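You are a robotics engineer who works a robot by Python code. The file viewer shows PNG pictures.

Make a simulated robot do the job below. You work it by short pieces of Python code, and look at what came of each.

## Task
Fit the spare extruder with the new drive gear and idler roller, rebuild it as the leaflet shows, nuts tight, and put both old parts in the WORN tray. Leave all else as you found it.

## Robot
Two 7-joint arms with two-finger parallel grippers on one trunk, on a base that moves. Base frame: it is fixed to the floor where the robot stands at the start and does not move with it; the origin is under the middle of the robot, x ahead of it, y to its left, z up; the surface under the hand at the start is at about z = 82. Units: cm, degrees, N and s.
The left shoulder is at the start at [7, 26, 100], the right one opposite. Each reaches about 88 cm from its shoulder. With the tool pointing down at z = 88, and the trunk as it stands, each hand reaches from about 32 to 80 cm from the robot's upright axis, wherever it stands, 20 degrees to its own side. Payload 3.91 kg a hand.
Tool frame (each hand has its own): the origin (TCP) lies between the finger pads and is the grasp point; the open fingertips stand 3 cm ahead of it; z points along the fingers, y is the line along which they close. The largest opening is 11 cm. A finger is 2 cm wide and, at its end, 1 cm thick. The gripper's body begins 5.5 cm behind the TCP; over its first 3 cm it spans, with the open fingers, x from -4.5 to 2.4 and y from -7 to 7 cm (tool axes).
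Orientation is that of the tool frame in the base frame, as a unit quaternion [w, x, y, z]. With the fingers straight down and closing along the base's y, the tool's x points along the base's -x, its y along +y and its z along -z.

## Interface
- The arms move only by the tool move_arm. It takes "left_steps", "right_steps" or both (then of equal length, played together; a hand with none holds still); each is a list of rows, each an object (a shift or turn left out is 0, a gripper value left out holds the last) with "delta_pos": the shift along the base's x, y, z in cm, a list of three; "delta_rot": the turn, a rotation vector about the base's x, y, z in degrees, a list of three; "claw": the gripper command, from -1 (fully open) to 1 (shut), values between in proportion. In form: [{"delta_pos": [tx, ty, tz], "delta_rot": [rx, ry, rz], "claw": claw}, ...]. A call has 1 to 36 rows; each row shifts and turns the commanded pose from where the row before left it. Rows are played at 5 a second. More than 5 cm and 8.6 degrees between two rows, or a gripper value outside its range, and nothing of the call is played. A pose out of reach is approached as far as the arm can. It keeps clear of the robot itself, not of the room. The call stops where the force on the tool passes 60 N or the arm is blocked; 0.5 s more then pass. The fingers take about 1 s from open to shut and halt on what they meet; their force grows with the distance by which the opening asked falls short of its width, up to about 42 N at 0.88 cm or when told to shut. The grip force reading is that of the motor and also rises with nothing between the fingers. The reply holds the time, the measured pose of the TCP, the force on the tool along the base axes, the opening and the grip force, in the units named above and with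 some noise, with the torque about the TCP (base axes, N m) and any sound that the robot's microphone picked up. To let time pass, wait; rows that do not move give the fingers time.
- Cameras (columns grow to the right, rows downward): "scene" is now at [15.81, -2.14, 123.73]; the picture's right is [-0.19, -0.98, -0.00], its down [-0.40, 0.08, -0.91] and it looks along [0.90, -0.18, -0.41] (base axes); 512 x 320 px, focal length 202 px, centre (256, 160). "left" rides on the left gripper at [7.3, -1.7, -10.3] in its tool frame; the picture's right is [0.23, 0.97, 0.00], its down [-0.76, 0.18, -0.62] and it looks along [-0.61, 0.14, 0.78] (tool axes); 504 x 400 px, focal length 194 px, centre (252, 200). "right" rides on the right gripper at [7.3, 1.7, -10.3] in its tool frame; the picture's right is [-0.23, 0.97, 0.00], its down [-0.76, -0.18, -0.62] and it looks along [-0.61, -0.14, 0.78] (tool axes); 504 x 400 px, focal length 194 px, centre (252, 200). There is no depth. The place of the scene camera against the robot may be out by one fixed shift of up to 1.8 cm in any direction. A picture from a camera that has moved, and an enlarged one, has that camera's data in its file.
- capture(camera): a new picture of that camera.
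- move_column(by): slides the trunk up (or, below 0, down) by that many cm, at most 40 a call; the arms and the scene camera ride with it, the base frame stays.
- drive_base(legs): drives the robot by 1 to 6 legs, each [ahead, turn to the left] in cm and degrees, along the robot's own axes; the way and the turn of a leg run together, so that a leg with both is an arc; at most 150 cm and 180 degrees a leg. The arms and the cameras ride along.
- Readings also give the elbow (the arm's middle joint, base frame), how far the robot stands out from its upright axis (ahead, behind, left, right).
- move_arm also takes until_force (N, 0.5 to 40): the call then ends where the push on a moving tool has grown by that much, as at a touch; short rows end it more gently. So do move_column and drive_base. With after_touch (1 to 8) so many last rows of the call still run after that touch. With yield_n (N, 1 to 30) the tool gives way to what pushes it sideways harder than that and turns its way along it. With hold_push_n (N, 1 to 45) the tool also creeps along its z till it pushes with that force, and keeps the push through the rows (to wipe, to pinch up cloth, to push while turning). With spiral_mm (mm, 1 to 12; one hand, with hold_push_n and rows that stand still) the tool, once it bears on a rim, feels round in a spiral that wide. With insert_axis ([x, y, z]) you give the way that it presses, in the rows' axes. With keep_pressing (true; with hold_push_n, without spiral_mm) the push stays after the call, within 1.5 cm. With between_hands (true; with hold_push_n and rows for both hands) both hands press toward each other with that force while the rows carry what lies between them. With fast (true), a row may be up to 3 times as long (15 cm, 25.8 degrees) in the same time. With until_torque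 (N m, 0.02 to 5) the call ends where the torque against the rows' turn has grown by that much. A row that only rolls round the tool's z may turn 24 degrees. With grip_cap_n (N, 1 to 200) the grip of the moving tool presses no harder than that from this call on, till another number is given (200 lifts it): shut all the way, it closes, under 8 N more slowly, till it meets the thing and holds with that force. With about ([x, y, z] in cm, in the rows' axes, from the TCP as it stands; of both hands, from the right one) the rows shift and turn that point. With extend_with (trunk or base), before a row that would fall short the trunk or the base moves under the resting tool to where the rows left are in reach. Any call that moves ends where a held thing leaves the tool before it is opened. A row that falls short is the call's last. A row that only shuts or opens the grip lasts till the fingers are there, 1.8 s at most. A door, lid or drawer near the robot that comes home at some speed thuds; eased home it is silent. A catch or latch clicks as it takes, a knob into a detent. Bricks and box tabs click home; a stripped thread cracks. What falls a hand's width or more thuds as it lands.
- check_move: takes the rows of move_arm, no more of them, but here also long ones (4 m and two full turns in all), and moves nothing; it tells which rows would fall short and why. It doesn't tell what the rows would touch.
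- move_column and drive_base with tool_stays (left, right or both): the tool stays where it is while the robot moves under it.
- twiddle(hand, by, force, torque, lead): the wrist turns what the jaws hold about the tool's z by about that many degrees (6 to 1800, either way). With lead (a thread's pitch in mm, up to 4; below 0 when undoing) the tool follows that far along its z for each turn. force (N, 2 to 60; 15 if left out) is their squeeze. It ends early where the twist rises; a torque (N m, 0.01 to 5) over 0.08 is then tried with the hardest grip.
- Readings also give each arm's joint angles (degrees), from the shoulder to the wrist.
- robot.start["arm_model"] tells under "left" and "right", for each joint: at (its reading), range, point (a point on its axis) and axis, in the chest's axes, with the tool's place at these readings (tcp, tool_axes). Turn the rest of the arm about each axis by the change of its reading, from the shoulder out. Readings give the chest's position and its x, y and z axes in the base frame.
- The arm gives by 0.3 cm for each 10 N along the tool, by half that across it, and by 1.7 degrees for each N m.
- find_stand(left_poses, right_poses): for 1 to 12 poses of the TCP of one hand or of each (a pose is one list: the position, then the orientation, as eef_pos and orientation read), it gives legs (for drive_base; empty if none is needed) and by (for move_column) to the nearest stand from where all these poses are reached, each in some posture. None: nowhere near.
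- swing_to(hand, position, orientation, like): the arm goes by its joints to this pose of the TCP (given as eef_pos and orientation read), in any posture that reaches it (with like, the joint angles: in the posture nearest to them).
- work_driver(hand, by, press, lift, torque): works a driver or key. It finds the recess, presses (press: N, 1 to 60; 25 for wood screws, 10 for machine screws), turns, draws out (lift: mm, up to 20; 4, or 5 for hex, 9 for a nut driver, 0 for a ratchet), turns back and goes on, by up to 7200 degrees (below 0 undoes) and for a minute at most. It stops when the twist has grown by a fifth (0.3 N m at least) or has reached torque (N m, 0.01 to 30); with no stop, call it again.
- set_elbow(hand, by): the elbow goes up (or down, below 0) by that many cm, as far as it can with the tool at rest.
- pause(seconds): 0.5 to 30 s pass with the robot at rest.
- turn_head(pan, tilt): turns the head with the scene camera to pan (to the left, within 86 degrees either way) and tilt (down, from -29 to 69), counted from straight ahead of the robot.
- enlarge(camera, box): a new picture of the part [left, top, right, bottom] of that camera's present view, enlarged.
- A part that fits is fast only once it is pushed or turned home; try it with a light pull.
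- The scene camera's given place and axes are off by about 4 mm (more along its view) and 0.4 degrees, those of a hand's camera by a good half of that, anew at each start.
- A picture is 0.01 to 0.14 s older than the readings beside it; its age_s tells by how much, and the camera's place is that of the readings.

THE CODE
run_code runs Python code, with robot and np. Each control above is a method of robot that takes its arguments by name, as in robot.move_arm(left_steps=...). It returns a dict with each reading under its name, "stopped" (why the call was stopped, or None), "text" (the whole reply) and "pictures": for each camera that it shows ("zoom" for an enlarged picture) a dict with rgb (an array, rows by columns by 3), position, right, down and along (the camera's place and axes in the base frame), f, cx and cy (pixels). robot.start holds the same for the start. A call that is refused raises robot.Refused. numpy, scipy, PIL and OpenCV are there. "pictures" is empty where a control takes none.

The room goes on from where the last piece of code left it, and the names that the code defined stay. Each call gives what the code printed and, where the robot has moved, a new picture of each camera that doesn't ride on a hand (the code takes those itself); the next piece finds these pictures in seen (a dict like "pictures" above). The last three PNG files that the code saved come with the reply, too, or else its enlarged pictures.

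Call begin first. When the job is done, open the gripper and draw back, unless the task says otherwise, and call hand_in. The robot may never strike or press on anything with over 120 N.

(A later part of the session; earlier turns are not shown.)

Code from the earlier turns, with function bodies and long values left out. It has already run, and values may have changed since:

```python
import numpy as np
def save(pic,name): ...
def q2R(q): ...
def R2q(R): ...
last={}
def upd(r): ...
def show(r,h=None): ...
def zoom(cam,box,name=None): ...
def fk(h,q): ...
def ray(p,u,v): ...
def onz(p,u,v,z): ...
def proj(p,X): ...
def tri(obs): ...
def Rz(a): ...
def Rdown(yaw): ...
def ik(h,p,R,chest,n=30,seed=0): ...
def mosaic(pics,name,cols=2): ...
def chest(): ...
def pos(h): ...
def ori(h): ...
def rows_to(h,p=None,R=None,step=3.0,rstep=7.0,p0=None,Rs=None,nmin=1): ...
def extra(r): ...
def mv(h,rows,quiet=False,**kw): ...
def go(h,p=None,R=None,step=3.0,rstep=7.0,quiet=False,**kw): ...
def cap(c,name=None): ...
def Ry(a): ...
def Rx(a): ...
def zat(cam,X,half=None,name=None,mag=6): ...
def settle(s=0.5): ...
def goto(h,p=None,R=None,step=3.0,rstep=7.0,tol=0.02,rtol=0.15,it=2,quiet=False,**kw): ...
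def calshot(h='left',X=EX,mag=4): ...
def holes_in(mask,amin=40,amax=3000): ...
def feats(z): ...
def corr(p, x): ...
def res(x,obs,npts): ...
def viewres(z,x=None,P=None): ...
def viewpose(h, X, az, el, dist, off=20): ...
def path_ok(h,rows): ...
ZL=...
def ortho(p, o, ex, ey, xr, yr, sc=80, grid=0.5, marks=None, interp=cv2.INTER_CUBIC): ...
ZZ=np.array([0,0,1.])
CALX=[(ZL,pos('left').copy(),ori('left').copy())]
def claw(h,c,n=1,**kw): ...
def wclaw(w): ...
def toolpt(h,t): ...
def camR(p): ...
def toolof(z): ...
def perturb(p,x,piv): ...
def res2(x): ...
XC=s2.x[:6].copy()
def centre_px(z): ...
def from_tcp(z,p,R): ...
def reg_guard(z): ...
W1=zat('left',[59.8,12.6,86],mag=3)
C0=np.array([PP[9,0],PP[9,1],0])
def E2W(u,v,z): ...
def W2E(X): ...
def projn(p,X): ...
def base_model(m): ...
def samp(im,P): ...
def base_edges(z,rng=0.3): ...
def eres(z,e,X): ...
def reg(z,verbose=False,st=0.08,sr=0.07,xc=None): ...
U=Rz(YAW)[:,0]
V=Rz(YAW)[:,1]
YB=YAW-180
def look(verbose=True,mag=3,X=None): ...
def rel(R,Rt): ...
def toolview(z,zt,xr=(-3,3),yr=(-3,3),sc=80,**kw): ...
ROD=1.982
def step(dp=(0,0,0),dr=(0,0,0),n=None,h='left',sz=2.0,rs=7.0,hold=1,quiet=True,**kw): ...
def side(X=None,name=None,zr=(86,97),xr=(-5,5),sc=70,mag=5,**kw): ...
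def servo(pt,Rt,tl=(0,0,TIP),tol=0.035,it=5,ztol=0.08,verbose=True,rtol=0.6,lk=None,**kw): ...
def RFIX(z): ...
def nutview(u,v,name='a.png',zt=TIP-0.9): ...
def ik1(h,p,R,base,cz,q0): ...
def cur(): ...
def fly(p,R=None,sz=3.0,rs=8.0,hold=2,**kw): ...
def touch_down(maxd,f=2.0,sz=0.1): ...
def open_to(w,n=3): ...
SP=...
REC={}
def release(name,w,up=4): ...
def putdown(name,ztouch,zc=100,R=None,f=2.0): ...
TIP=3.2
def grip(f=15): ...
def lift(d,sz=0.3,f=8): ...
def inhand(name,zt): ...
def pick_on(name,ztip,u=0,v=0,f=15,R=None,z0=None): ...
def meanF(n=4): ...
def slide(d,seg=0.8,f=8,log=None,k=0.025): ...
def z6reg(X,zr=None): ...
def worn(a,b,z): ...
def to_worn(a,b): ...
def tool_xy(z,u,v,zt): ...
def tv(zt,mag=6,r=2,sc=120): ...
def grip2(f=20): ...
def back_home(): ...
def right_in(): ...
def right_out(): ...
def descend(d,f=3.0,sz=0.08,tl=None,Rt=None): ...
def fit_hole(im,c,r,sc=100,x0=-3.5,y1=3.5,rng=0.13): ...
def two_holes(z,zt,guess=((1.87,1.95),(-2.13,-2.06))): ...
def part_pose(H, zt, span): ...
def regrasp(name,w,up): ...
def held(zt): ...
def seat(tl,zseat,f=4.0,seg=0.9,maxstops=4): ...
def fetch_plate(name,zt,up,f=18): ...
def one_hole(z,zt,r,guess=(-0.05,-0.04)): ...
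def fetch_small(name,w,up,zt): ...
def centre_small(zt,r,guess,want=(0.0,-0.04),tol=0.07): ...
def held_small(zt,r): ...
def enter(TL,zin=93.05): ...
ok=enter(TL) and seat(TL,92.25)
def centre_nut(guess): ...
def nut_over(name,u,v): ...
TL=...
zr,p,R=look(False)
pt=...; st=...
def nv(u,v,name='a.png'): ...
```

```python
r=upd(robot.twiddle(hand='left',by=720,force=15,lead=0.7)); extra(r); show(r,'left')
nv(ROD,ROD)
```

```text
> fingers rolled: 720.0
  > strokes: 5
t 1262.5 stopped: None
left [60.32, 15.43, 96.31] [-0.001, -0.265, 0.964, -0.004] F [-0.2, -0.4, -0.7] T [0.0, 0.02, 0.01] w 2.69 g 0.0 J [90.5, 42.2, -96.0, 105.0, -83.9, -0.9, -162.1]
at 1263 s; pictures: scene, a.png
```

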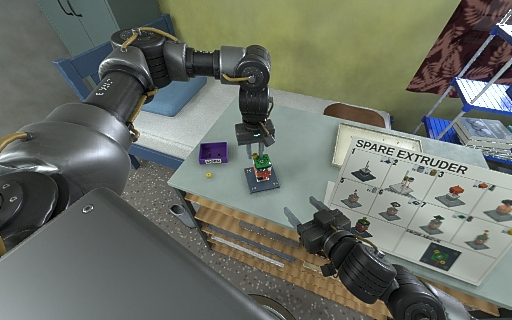

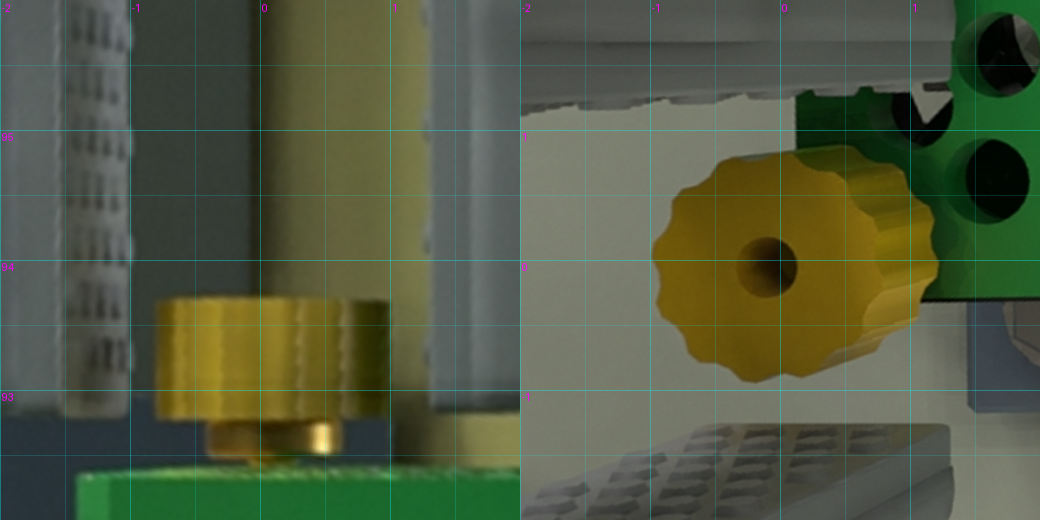

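```python
r=upd(robot.twiddle(hand='left',by=1000,force=15,lead=0.7)); extra(r); show(r,'left')
nv(ROD,ROD)
```

```text
> fingers rolled: 784.0
  > strokes: 10
t 1340.2 stopped: None
left [60.33, 15.29, 95.81] [0.003, 0.96, -0.281, 0.002] F [0.1, -0.3, 0.5] T [-0.05, -0.02, -0.03] w 2.76 g 0.2 J [90.5, 42.1, -96.7, 104.9, -83.3, -1.3, -45.5]
at 1340 s; pictures: scene, a.png
```

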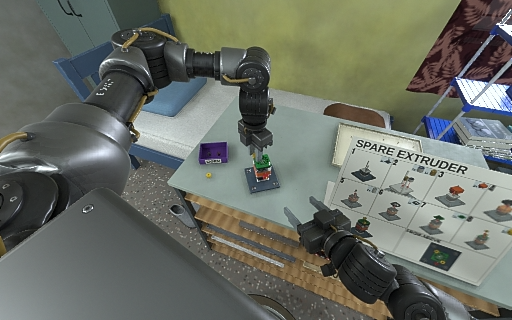

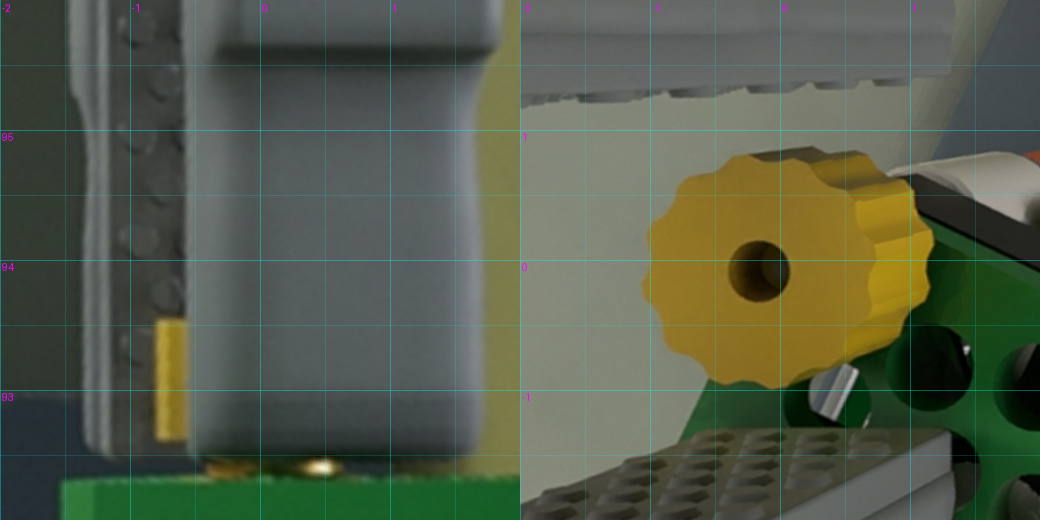

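```python
print([l for l in r['text'].split('\n')][-4:])
def recentre_nut(u,v,yaw=None):
    yaw=YB+30 if yaw is None else yaw
    open_to(2.9,1); step([0,0,0.2])
    R_=cur()[1]; y0=np.degrees(np.arctan2(-R_[1,0],-R_[0,0])); j7=last['left_joint angles'][6]
    d=(yaw-y0+180)%360-180
    if j7+d>165: d-=360
    if j7+d<-165: d+=360
    step(dr=[0,0,d],rs=8,until_force=5)
    return servo(E2W(u-0.03,v-0.03,92.92),Rdown(yaw),tl=(-0.07,0.045,TIP),tol=0.05,ztol=0.08,until_force=4,it=4)
def tq(n=4):
    return np.mean([upd(robot.move_arm(left_steps=[{}]))['left_wrist_torque'][2] for i in range(n)])
recentre_nut(ROD,ROD)
claw('left',1,n=2,grip_cap_n=8); claw('left',1,n=4,grip_cap_n=30); t0=tq(6); print('t0',t0,last['left_width'],last['left_ft_force'])
for i in range(16):
    r=mv('left',[{'delta_rot':[0,0,-4]},{}],quiet=True,until_torque=0.12); t=tq(3); print(i,round(t-t0,3),last['left_joint angles'][6],last['left_ft_force'],last['left_width'])
    if abs(t-t0)>0.09 or r['stopped']: break
nv(ROD,ROD)
```

```text
['chest axes: [[0.9686, -0.2488, -0.0002], [0.2488, 0.9686, -0.0001], [0.0002, 0.0001, 1.0]]', 'head pan, tilt: [32.0, 50.0]', 'fingers rolled: 784.0', 'strokes: 10']
  err [-0.126 -0.083 -0.012] [-0.13  0.65  0.23]
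  err [-0.022 -0.007  0.026] [-0.13  0.64  0.28]
t0 0.01 1.65 [-1.5, 2.8, 0.5]
  > stopped in row 2 (left hand): the torque grew by the amount asked; the commanded pose is now the measured one
0 -0.04 49.4 [-0.6, 0.9, 0.0] 1.65
at 1353 s; pictures: scene, a.png
```

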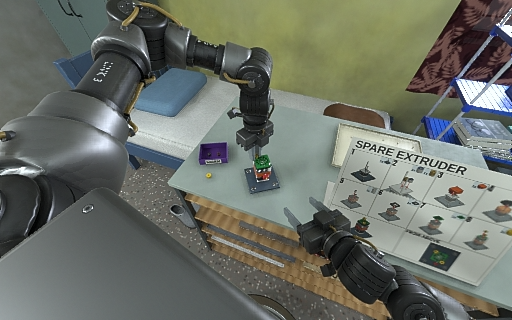

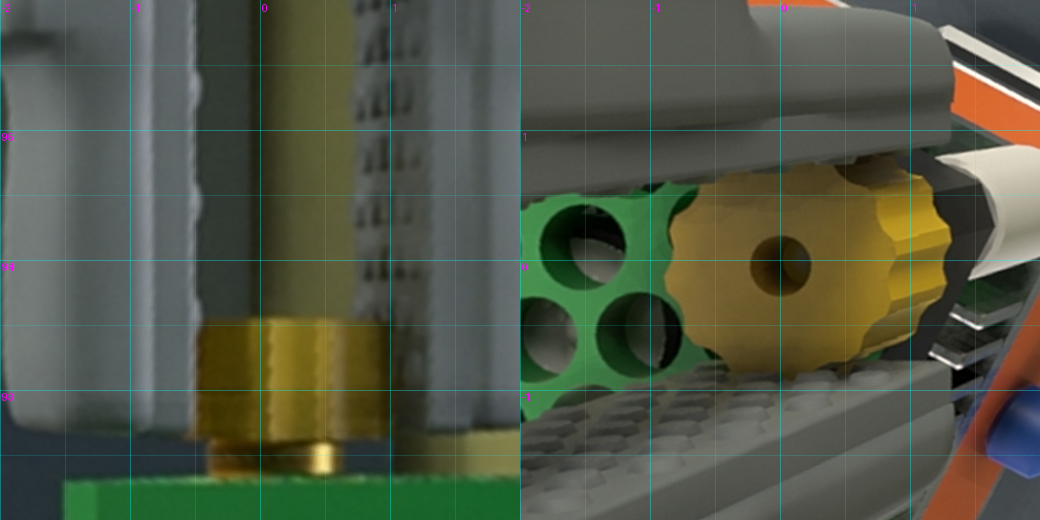

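```python
t0=0.0
for i in range(16):
    r=mv('left',[{'delta_rot':[0,0,-0.6]},{}],quiet=True,until_torque=0.25); t=tq(4); print(i,round(r['left_wrist_torque'][2],3),round(t,3),last['left_joint angles'][6],last['left_ft_force'],last['left_width'],last['left_gripper_force'])
    if abs(t)>0.15 or r['stopped']: break
nv(ROD,ROD)
```

```text
0 0.04 0.05 48.9 [-1.1, -1.1, 0.1] 1.65 26.7
1 0.06 0.008 48.2 [-3.2, -0.6, -0.6] 1.65 26.5
2 0.07 0.042 47.7 [-0.2, -0.6, 0.9] 1.65 26.2
3 0.07 -0.002 47.3 [-1.2, 2.3, -0.1] 1.65 25.8
4 0.07 -0.005 46.7 [-1.7, 2.0, 0.7] 1.65 26.3
5 0.01 0.025 46.0 [-2.5, 0.0, -0.1] 1.62 25.8
6 0.09 0.003 45.4 [-3.6, 0.0, 0.4] 1.62 25.3
7 0.06 0.025 44.3 [-3.8, -0.6, 0.4] 1.62 25.5
8 0.1 -0.01 44.3 [0.5, -0.3, 0.4] 1.62 25.6
9 0.07 0.01 43.7 [-1.5, -0.3, 0.7] 1.62 24.9
10 0.07 0.022 42.9 [0.0, 1.0, 1.6] 1.63 26.3
11 0.06 0.002 42.3 [-0.8, 0.2, 0.2] 1.63 25.6
12 0.05 -0.0 41.8 [1.3, 0.1, -0.2] 1.63 26.2
13 0.06 0.003 41.2 [-0.3, -0.3, -0.6] 1.63 25.9
14 0.09 -0.005 40.7 [-0.2, -0.6, -0.1] 1.63 26.3
15 0.08 0.025 39.9 [0.4, 0.7, 0.1] 1.63 26.2
at 1380 s; pictures: scene, a.png
```

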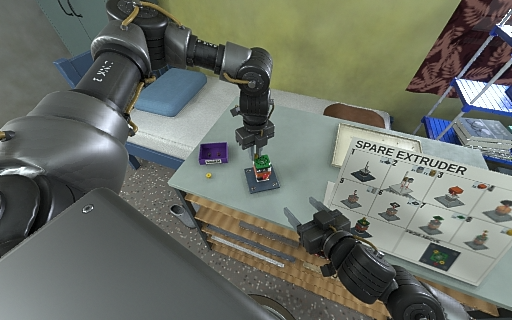

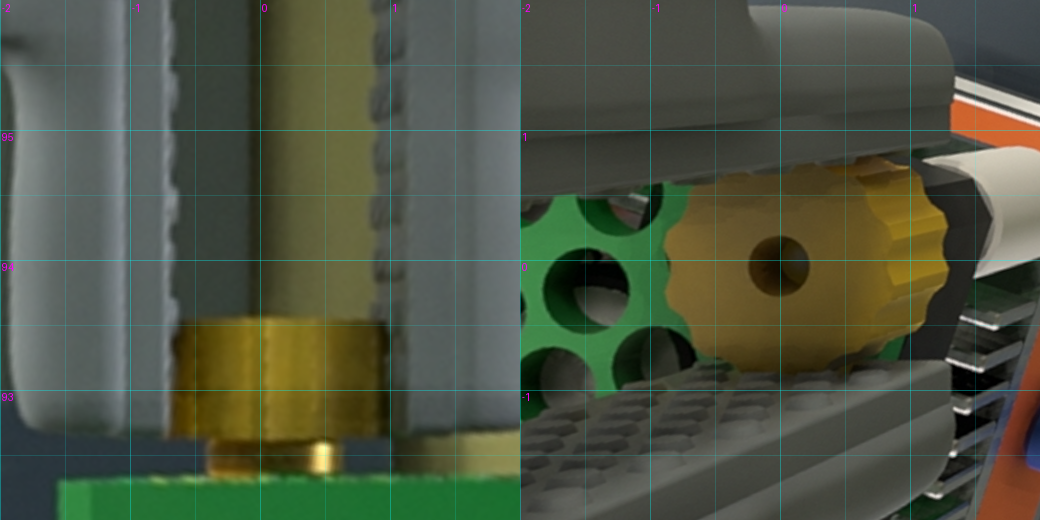

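```python
open_to(3.0); step([0,0,1.5],sz=0.5,until_force=3); step([0,0,4],sz=1.5)
z,im=fetch_small('nutA',3.2,0.0,TIP-0.9)
g=toolview(z,TIP-0.9,xr=(-3.5,3.5),yr=(-3.5,3.5),sc=100,grid=0).astype(float)
m=(g[...,0]<70)&(g[...,2]<30); m[:300]=0; m[400:]=0; m[:,:300]=0; m[:,400:]=0; ys,xs=np.nonzero(m); guess=(xs.mean()/100-3.5,3.5-ys.mean()/100); print(guess,len(xs))
mosaic([im],'b.png',1)
if centre_nut(guess): TL=nut_over('nutA',-ROD,-ROD)
```

```text
(np.float64(-0.07672694394213408), np.float64(0.043924050632911715)) 1659
  hole [-0.076  0.038  0.233  0.002]
  grip w 1.71 1.68 g 19.5 F [0.03, -0.03, -0.01]
  slide z 85.86 F [ 0.1 -0.1  0.1] 
  held hole [-0.138 -0.057  0.234  0.001]
  err [ 0.331 -0.114 -2.338] [0.34 0.15 0.24]
  err [ 0.043  0.125 -0.097] [0.35 0.17 0.27]
  err [-0.031  0.026 -0.087] [0.32 0.16 0.25]
  err [-0.048  0.047  0.051] [0.25 0.1  0.3 ]
  err [-0.046  0.05  -0.037] [0.28 0.17 0.27]
  err [ 0.033  0.025 -0.024] [0.32 0.2  0.25]
  err [0.017 0.027 0.004] [0.31 0.2  0.27]
at 1409 s; pictures: scene, b.png, a.png
```

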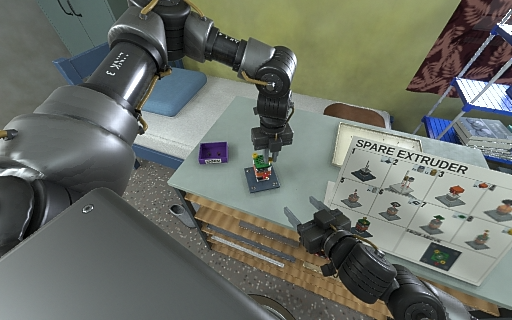

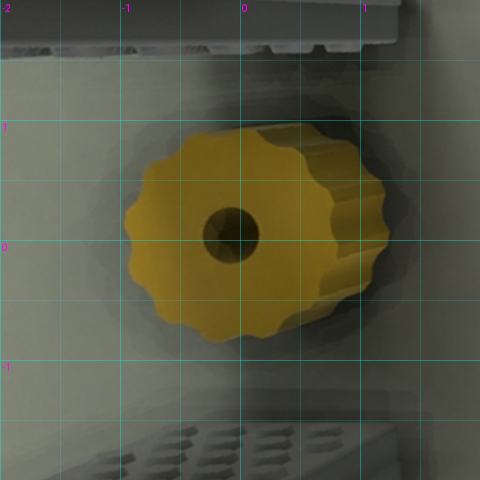

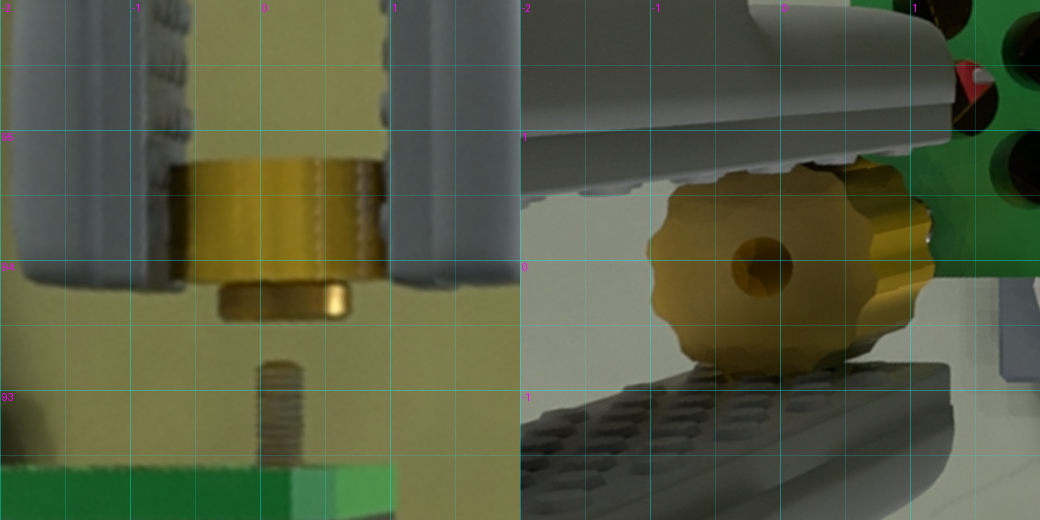

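```python
st,pt,F=descend(1.1,tl=TL)
for i in range(2):
    if st and pt[2]>93.1:
        lat=F[:2]/max(np.linalg.norm(F[:2]),1e-6)*0.05 if np.linalg.norm(F[:2])>0.5 else np.zeros(2)
        if lat.any(): step([lat[0],lat[1],0.03],hold=1)
        st,pt,F=descend(0.7,tl=TL)
nv(-ROD,-ROD)
```

```text
> stopped in row 14 (left hand): the force on the tool changed by as much as was asked; the commanded pose now lies on the row's line, as far along as the tool got
  desc stop True pt [-2.035 -2.017 92.82 ] F [-0.4  0.3  0.5] w 1.68
at 1413 s; pictures: scene, a.png
```

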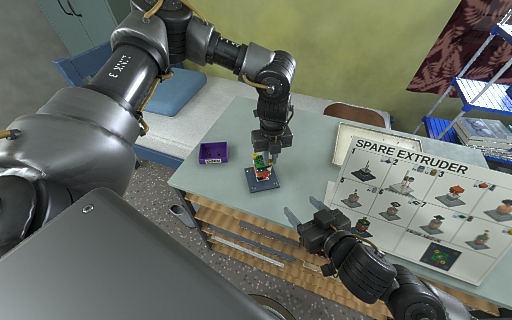

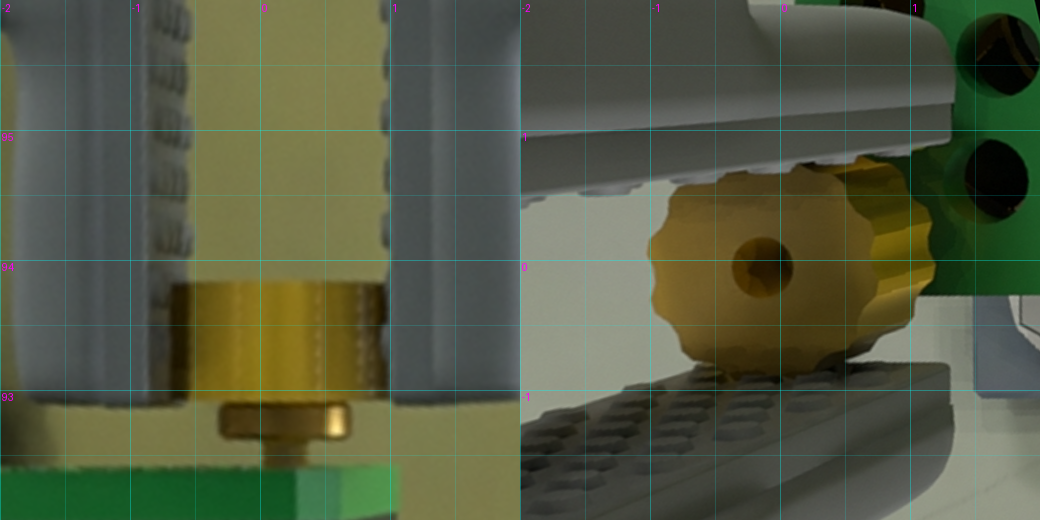

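```python
r=upd(robot.twiddle(hand='left',by=900,force=15,lead=0.7)); extra(r); show(r,'left')
nv(-ROD,-ROD,'b.png')
if not r['stopped']:
    r=upd(robot.twiddle(hand='left',by=720,force=15,lead=0.7)); extra(r); show(r,'left')
nv(-ROD,-ROD)
```

```text
> fingers rolled: 900.0
  > strokes: 6
t 1460.2 stopped: None
left [59.04, 9.99, 96.2] [-0.001, -0.267, 0.964, -0.003] F [0.7, 0.2, -0.1] T [-0.04, 0.01, -0.02] w 2.67 g 0.1 J [91.7, 34.6, -97.9, 105.2, -82.5, -0.4, -154.2]
  > fingers rolled: 628.0
  > strokes: 7
t 1519.5 stopped: None
left [58.98, 9.9, 96.05] [0.004, 0.883, -0.469, -0.001] F [-0.2, -0.3, 0.0] T [-0.02, 0.0, 0.0] w 2.8 g 0.0 J [91.6, 34.6, -97.7, 104.8, -82.8, -0.1, -61.5]
at 1520 s; pictures: scene, b.png, a.png
```

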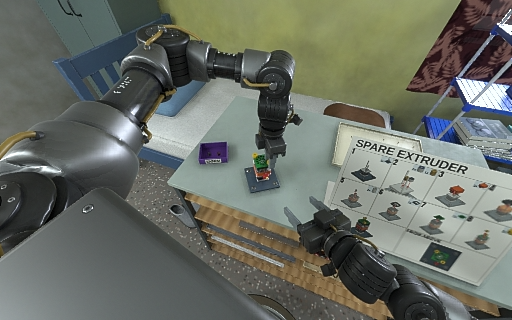

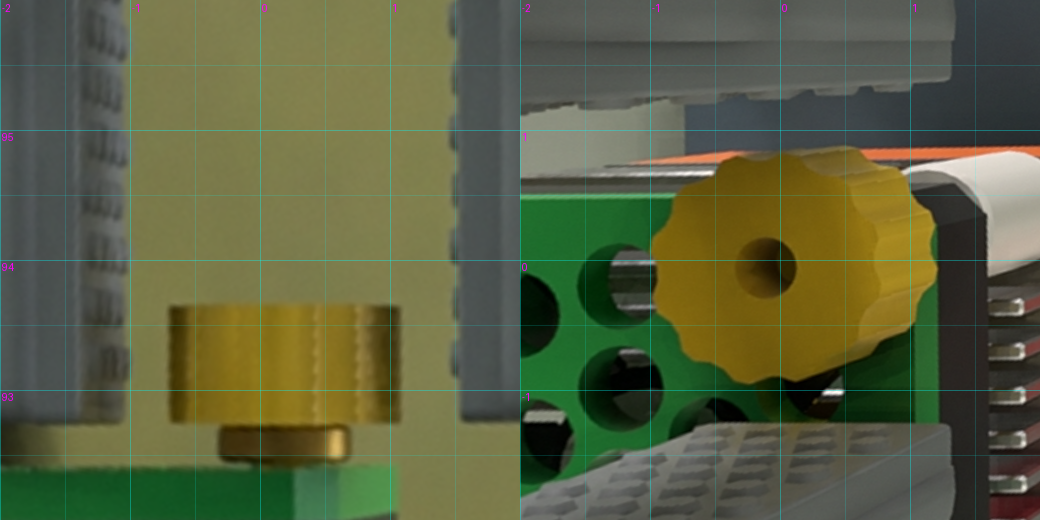

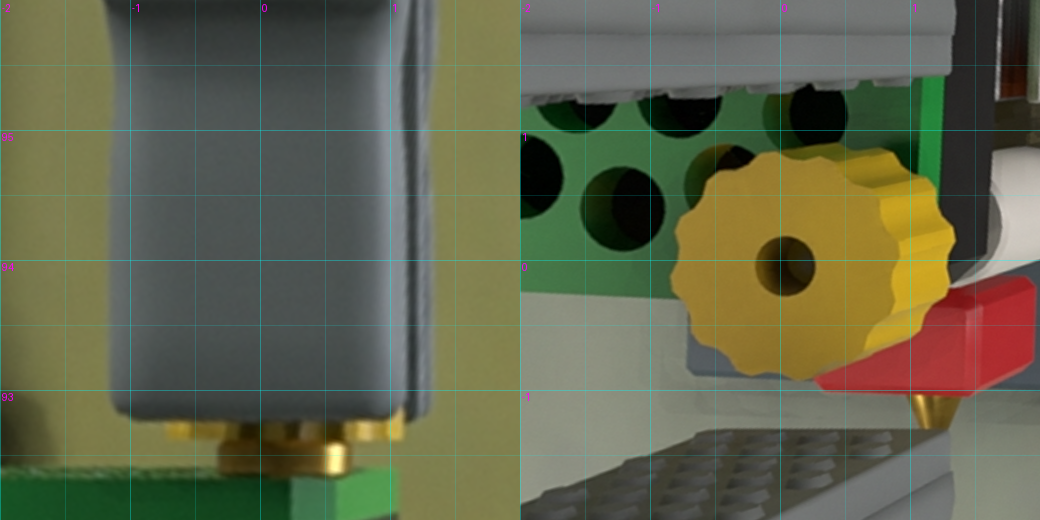

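```python
def nut_phase(u,v):
    z=corr(zat('left',E2W(u,v,93.8),mag=6),XC); o=E2W(u,v,93.75)
    im=ortho(z,o,U,V,(-1.5,1.5),(-1.5,1.5),sc=150,grid=0)
    f=im.astype(np.float32); m=(f[...,0]<0.6*np.median(f[150:300,150:300,0]))&(f[...,2]<40); m[:160]=0;m[290:]=0;m[:,:160]=0;m[:,290:]=0
    ys,xs=np.nonzero(m); h=fit_hole(im,(xs.mean()/150-1.5,1.5-ys.mean()/150),0.23,sc=150,x0=-1.5,y1=1.5)
    cam=W2E(z['position'])[:2]-[u,v]; a0=np.arctan2(-cam[1],-cam[0])
    th=a0+np.radians(np.arange(-60,60,1.0)); rr=np.arange(0.7,1.0,0.005)
    P=np.stack([(h[0]+np.outer(np.cos(th),rr)+1.5)*150,(1.5-h[1]-np.outer(np.sin(th),rr))*150],-1); Sx=samp(f,P)
    yl=(Sx[...,0]-Sx[...,2]); rad=rr[np.argmin(np.gradient(yl,axis=1),axis=1)]
    out=[]
    for n in (12,13,14,15,16):
        A=np.c_[np.cos(n*th),np.sin(n*th),np.ones_like(th),th-a0]; c,*_=np.linalg.lstsq(A,rad,rcond=None); out.append((np.hypot(*c[:2]),n,np.degrees(np.arctan2(c[1],c[0]))/n%(360/n)))
    return [np.round(x,3) for x in max(out)],im
ph0,im0=nut_phase(-ROD,-ROD); print(ph0)
r=upd(robot.twiddle(hand='left',by=60,force=30,torque=0.15,lead=0.7)); extra(r); show(r,'left')
ph1,im1=nut_phase(-ROD,-ROD); print(ph1)
mosaic([im0,im1],'b.png'); nv(-ROD,-ROD)
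```

```text
[np.float64(0.035), np.int64(12), np.float64(11.191)]
  > fingers rolled: 1.0
  > strokes: 2
  > stopped: the twist at the wrist rose to the torque asked for
t 1530.2 stopped: the twist at the wrist rose to the torque asked for
left [58.97, 9.93, 96.06] [0.003, 0.826, -0.564, -0.001] F [0.4, -0.5, -0.2] T [0.03, -0.01, -0.01] w 2.76 g 0.1 J [91.8, 34.5, -98.1, 104.8, -82.7, 0.1, -74.1]
[np.float64(0.034), np.int64(12), np.float64(10.472)]
at 1530 s; pictures: scene, b.png, a.png
```

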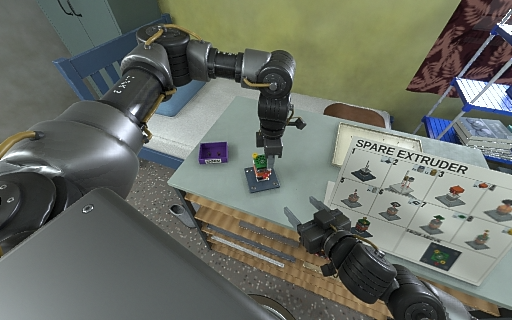

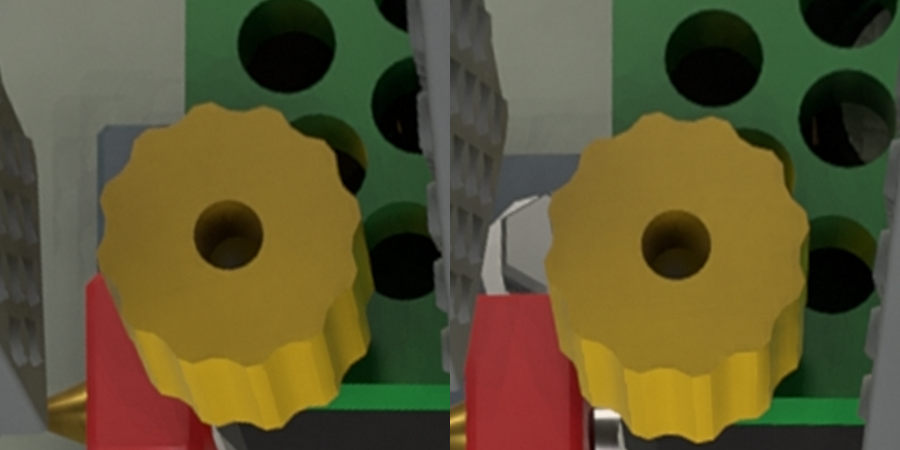

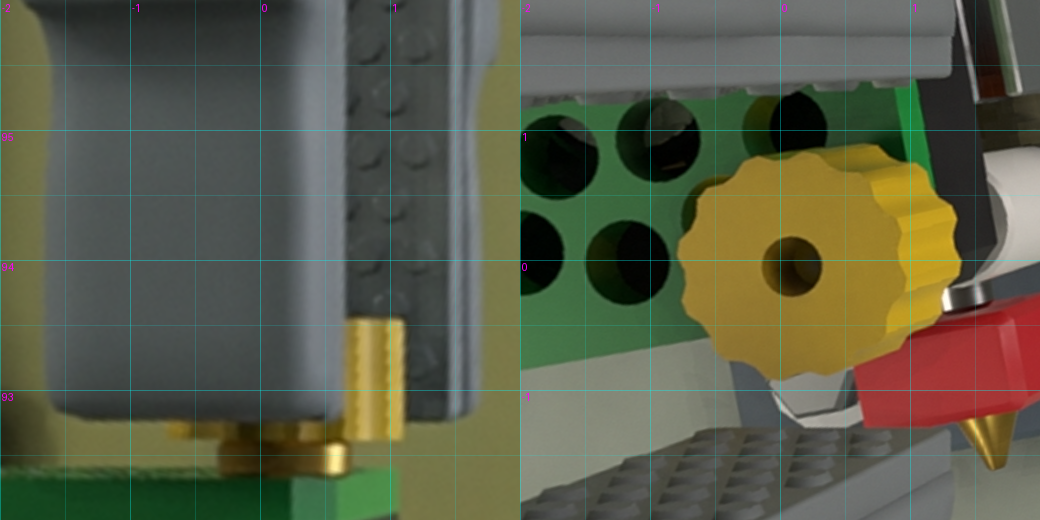

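```python
step([0,0,1.5],sz=0.5,until_force=3); step([0,0,1.5])
fly(E2W(ROD,ROD,98.5),Rdown(YB+30)); open_to(2.9,1)
servo(E2W(ROD-0.03,ROD-0.03,94.3),Rdown(YB+30),tl=(-0.07,0.045,TIP),tol=0.07,ztol=0.2,it=3)
step([0,0,-1.2],sz=0.4,until_force=4)
servo(E2W(ROD-0.03,ROD-0.03,92.95),Rdown(YB+30),tl=(-0.07,0.045,TIP),tol=0.05,ztol=0.08,until_force=4,it=4)
ph0,im0=nut_phase(ROD,ROD); print(ph0)
r=upd(robot.twiddle(hand='left',by=90,force=30,torque=0.15,lead=0.7)); extra(r); show(r,'left')
ph1,im1=nut_phase(ROD,ROD); print(ph1)
mosaic([im0,im1],'b.png'); nv(ROD,ROD)
```

```text
err [-0.003  0.039 -1.164] [0.1  0.1  0.04]
  err [-0.021 -0.045 -0.15 ] [0.03 0.14 0.06]
  err [ 0.004  0.038 -0.34 ] [0.   0.19 0.03]
  err [ 0.007  0.041 -0.041] [-0.04  0.1   0.02]
[np.float64(0.033), np.int64(12), np.float64(4.713)]
  > fingers rolled: 1.0
  > strokes: 2
  > stopped: the twist at the wrist rose to the torque asked for
t 1551.2 stopped: the twist at the wrist rose to the torque asked for
left [60.4, 15.35, 96.09] [-0.001, 0.902, 0.431, -0.002] F [0.5, 0.0, 0.1] T [-0.03, -0.01, -0.04] w 2.75 g 0.1 J [102.1, 39.4, -116.1, 106.4, -69.8, 4.0, 41.1]
[np.float64(0.036), np.int64(12), np.float64(6.061)]
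at 1551 s; pictures: scene, b.png, a.png
```

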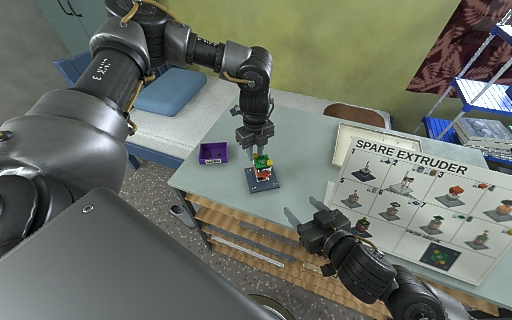

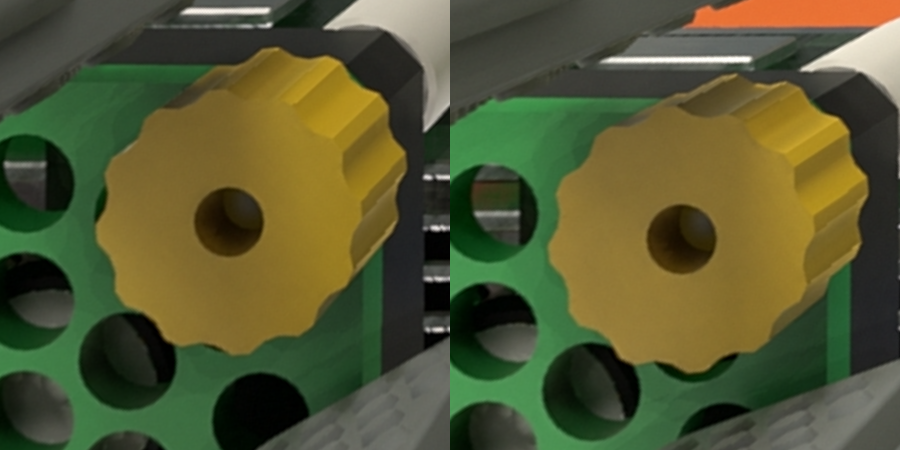

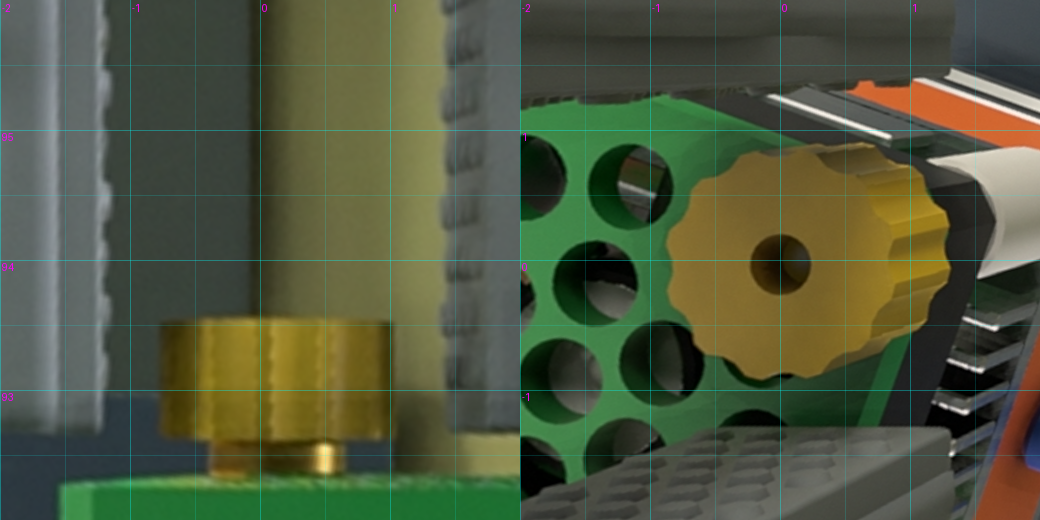

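```python
step([0,0,1.5],sz=0.5,until_force=3); step([0,0,3]); open_to(11,1)
fly([59.9,12.3,104],Rdown(-153))
b=side(E2W(0,0,90),'a.png',zr=(86,95),xr=(-4.5,4.5),sc=110,mag=6)
W2=zat('left',[59.8,12.6,86],mag=3); W2r=reg(W2,True); W1q=reg(W1,True)
mosaic([ortho(w,E2W(0,0,92.61),U,V,(-4,4),(-4,4),sc=90) for w in (W1q,W2r)],'b.png')
fly([59.9,20,106],Rdown(-63))
p,R=CALX[0][1],CALX[0][2]
rows=rows_to('left',p,R)
if path_ok('left',rows):
    mv('left',rows,until_force=6); settle()
    ZL2=zat('left',[59.8,12.6,88],mag=4)
    mosaic([ortho(z,C0+V*2.5,U,ZZ,(-4.5,4.5),(83,95),sc=80) for z in (ZL,ZL2)],'c.png')
```

```text
reg [-0.108 -0.011  0.064 -0.014  0.004 -0.086] n 185 rms 0.34
reg [-0.019  0.042  0.117  0.004 -0.009 -0.021] n 178 rms 0.36
t 1564.2 stopped: None
left [57.92, 26.21, 97.64] [0.334, 0.56, 0.713, -0.258] F [0.6, 0.0, -0.9] T [0.01, 0.0, 0.0] w 10.96 g 0.1 J [98.8, 83.5, -122.4, 111.6, -25.7, 20.7, 59.4]
at 1565 s; pictures: scene, a.png, b.png, c.png
```

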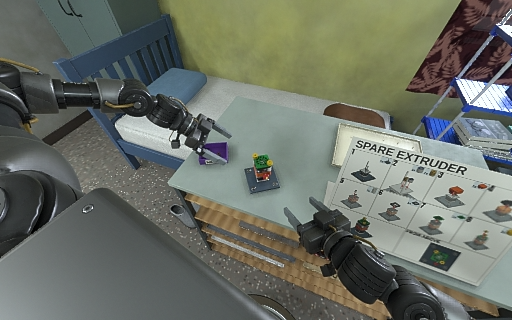

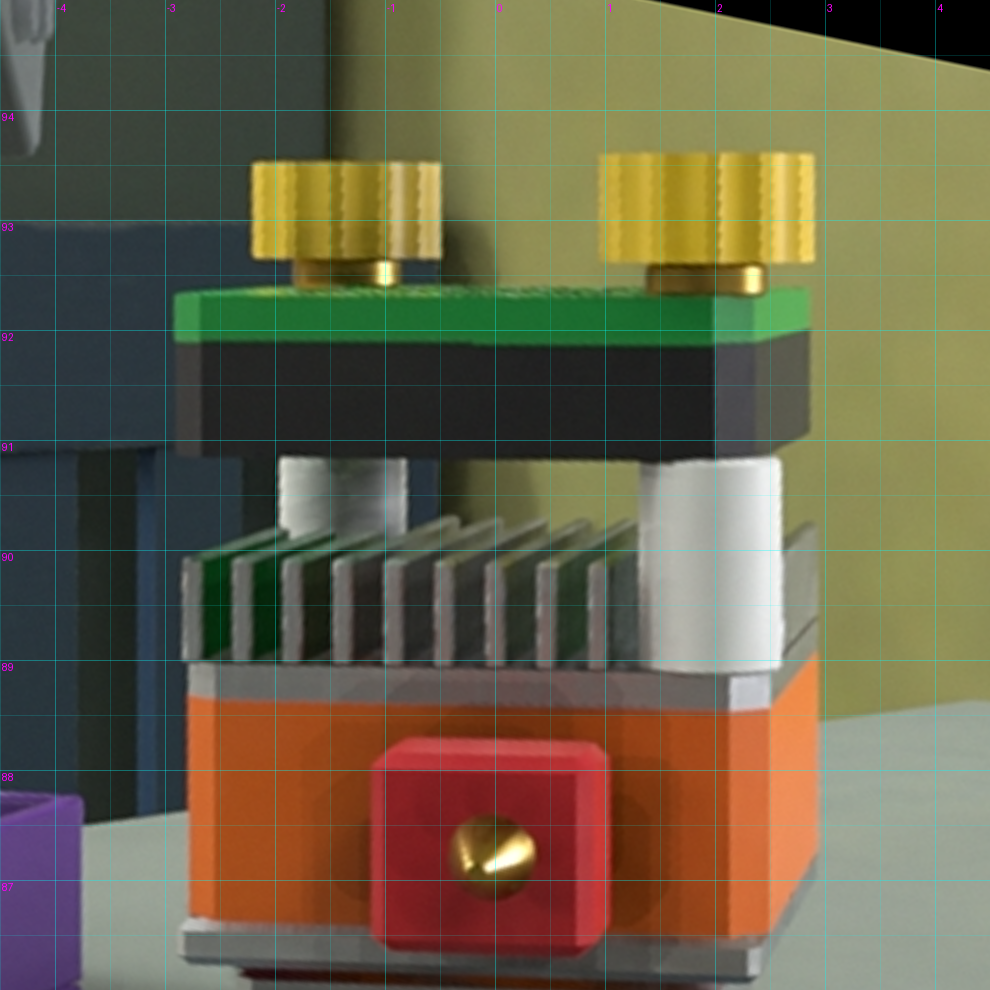

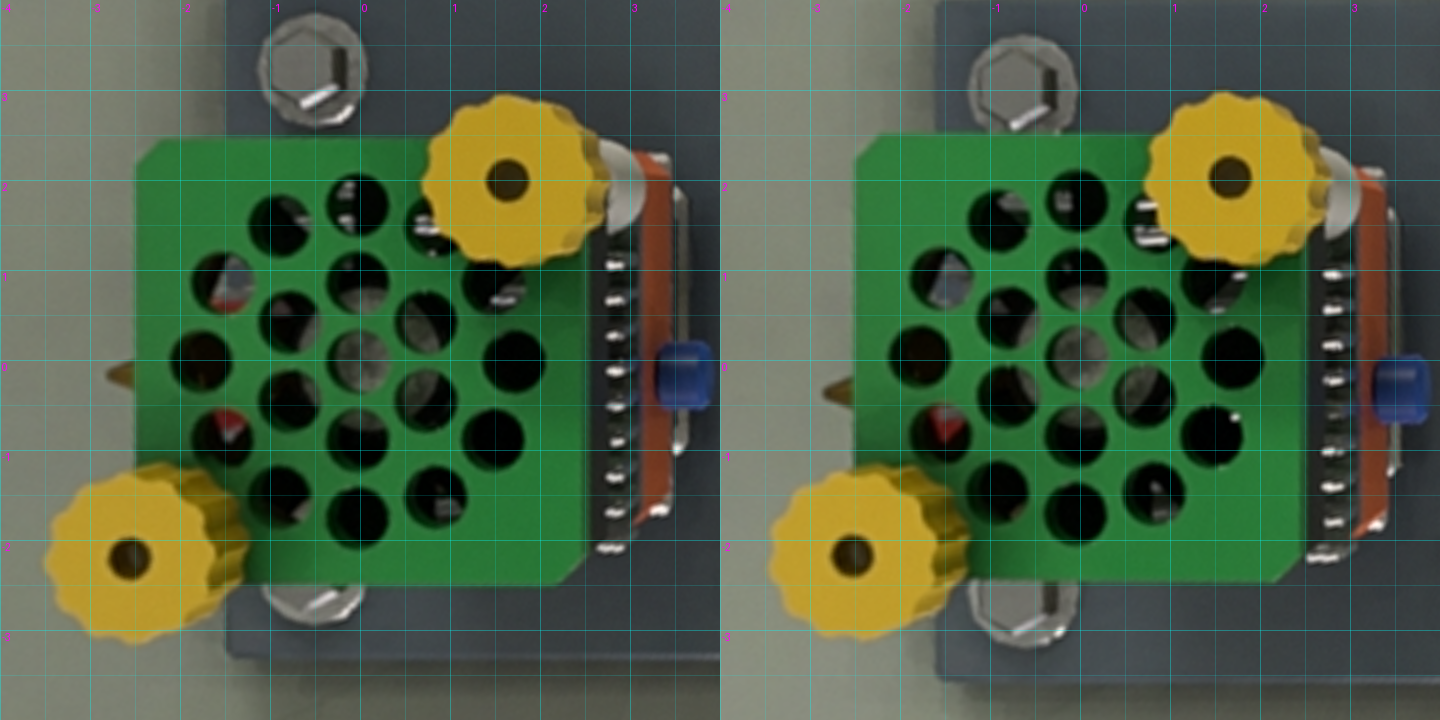

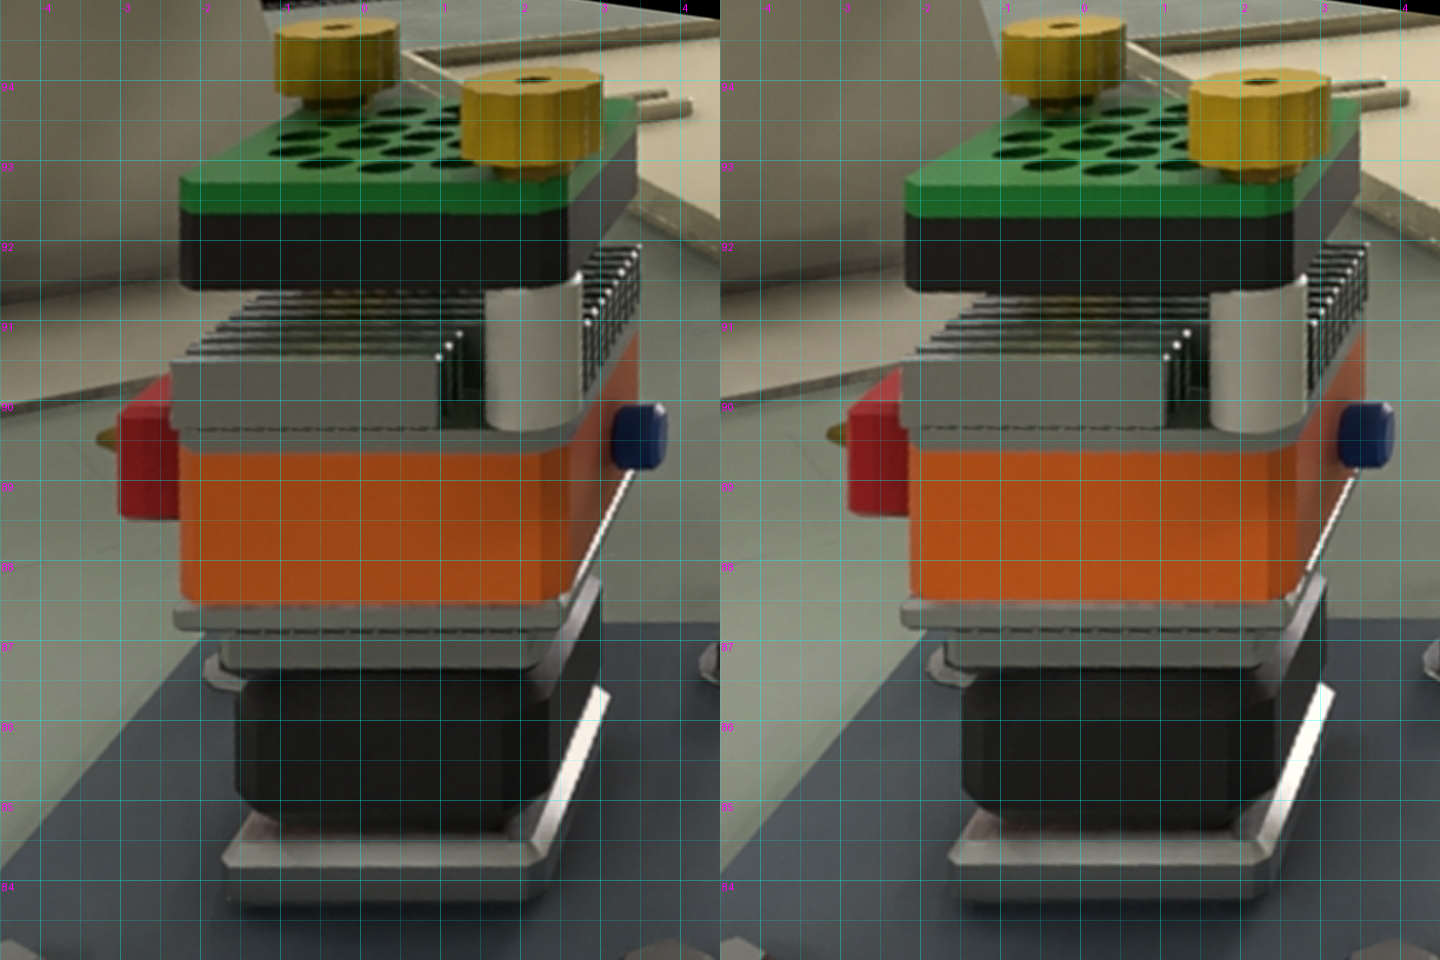

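```python
step([0,0,9],until_force=6)
fly([62,28,106],Rdown(-110)); fly(worn(0.7,1,102),Rdown(-158))
z=zat('left',worn(0.7,1,83),mag=3); 
right_out(); claw('right',-1)
fly([52,36,108],Rdown(-150))
upd(robot.turn_head(pan=12,tilt=45))
SF=cap('scene'); zs=zat('scene',[62,10,84],mag=2.2)
mosaic([z,zs],'a.png')
for nm,X in dict(leafTL=(62.76,-12.1,108.29),leafBL=(47.5,-10.77,82.08),leafTR=(59.02,-53.44,108.18)).items(): print(nm,proj(SF,X).round(1))
mosaic([ortho(zs,[0,0,82],[0,-1,0],[1,0,0],(-46,16),(42,92),sc=15,grid=5)],'b.png',1)
show(last)
```

```text
t 1576.7 stopped: None
right [32.89, -29.88, 99.11] [-0.002, -0.499, 0.867, -0.001] F [0.1, 0.2, -0.2] T [-0.03, -0.02, 0.03] w 7.01 g 0.1 J [111.0, 27.5, -120.0, 142.5, -63.4, -3.5, 125.0]
leafTL [282.7 141.7]
leafBL [277.4 234.3]
leafTR [431.5 146.7]
t 1581.2 stopped: None
left [52.02, 35.99, 108.03] [0.0, 0.966, 0.258, -0.001] F [0.1, 0.4, 0.3] T [0.01, -0.01, 0.01] w 10.96 g 0.0 J [144.3, 70.3, -138.6, 124.7, -84.1, 15.4, 2.2]
right [32.9, -29.84, 99.09] [-0.002, -0.499, 0.867, -0.001] F [-0.2, -0.2, 0.4] T [-0.03, 0.01, 0.01] w 11.0 g 0.0 J [111.2, 27.4, -119.9, 142.5, -63.4, -3.3, 125.1]
at 1581 s; pictures: scene, a.png, b.png
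```

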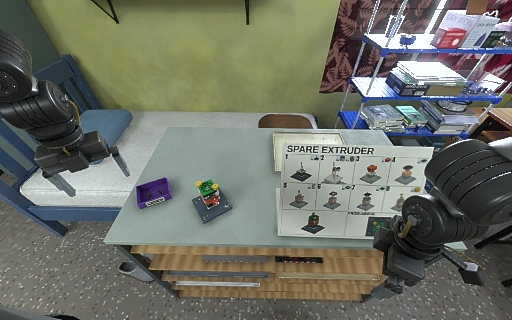

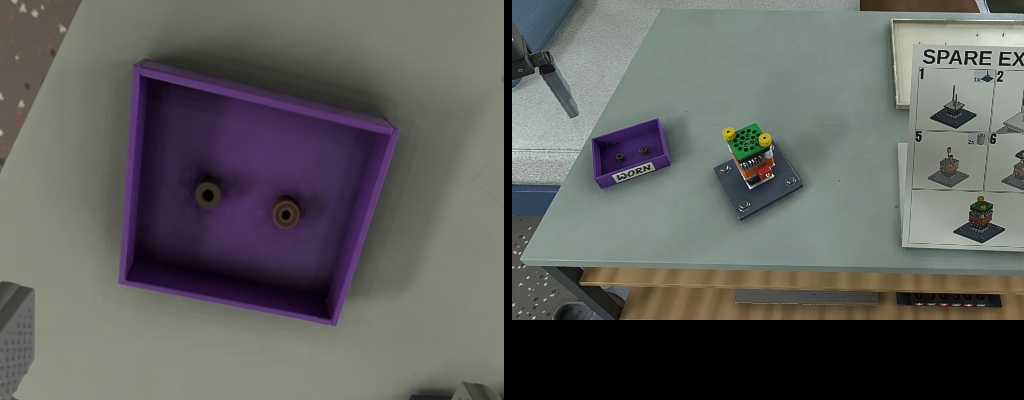

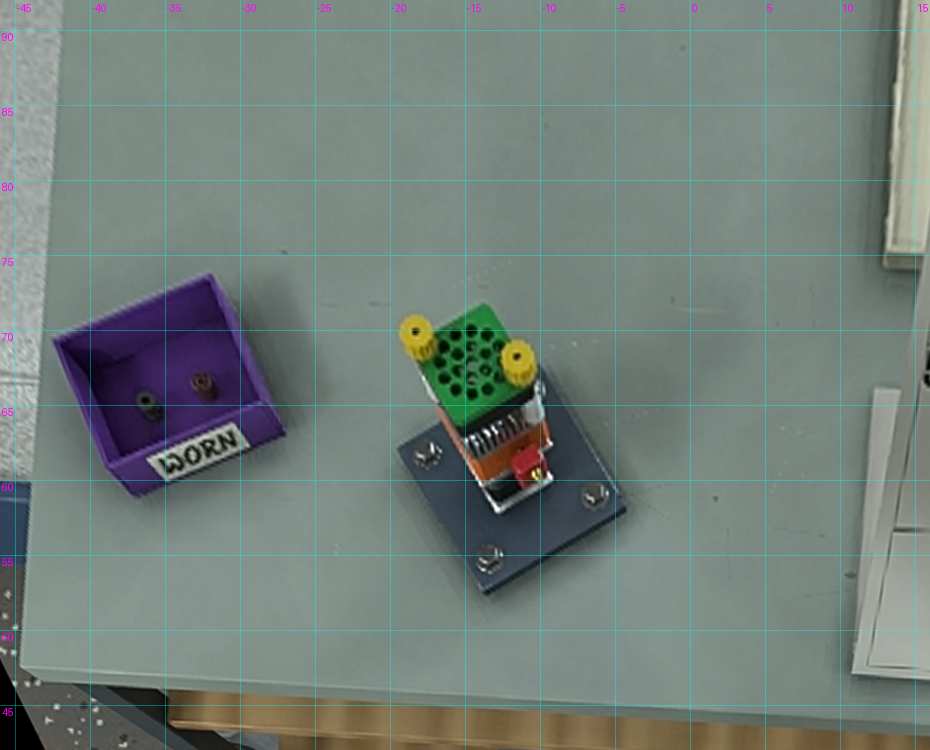

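Request:
hand_in()

```text
Handed in.
```

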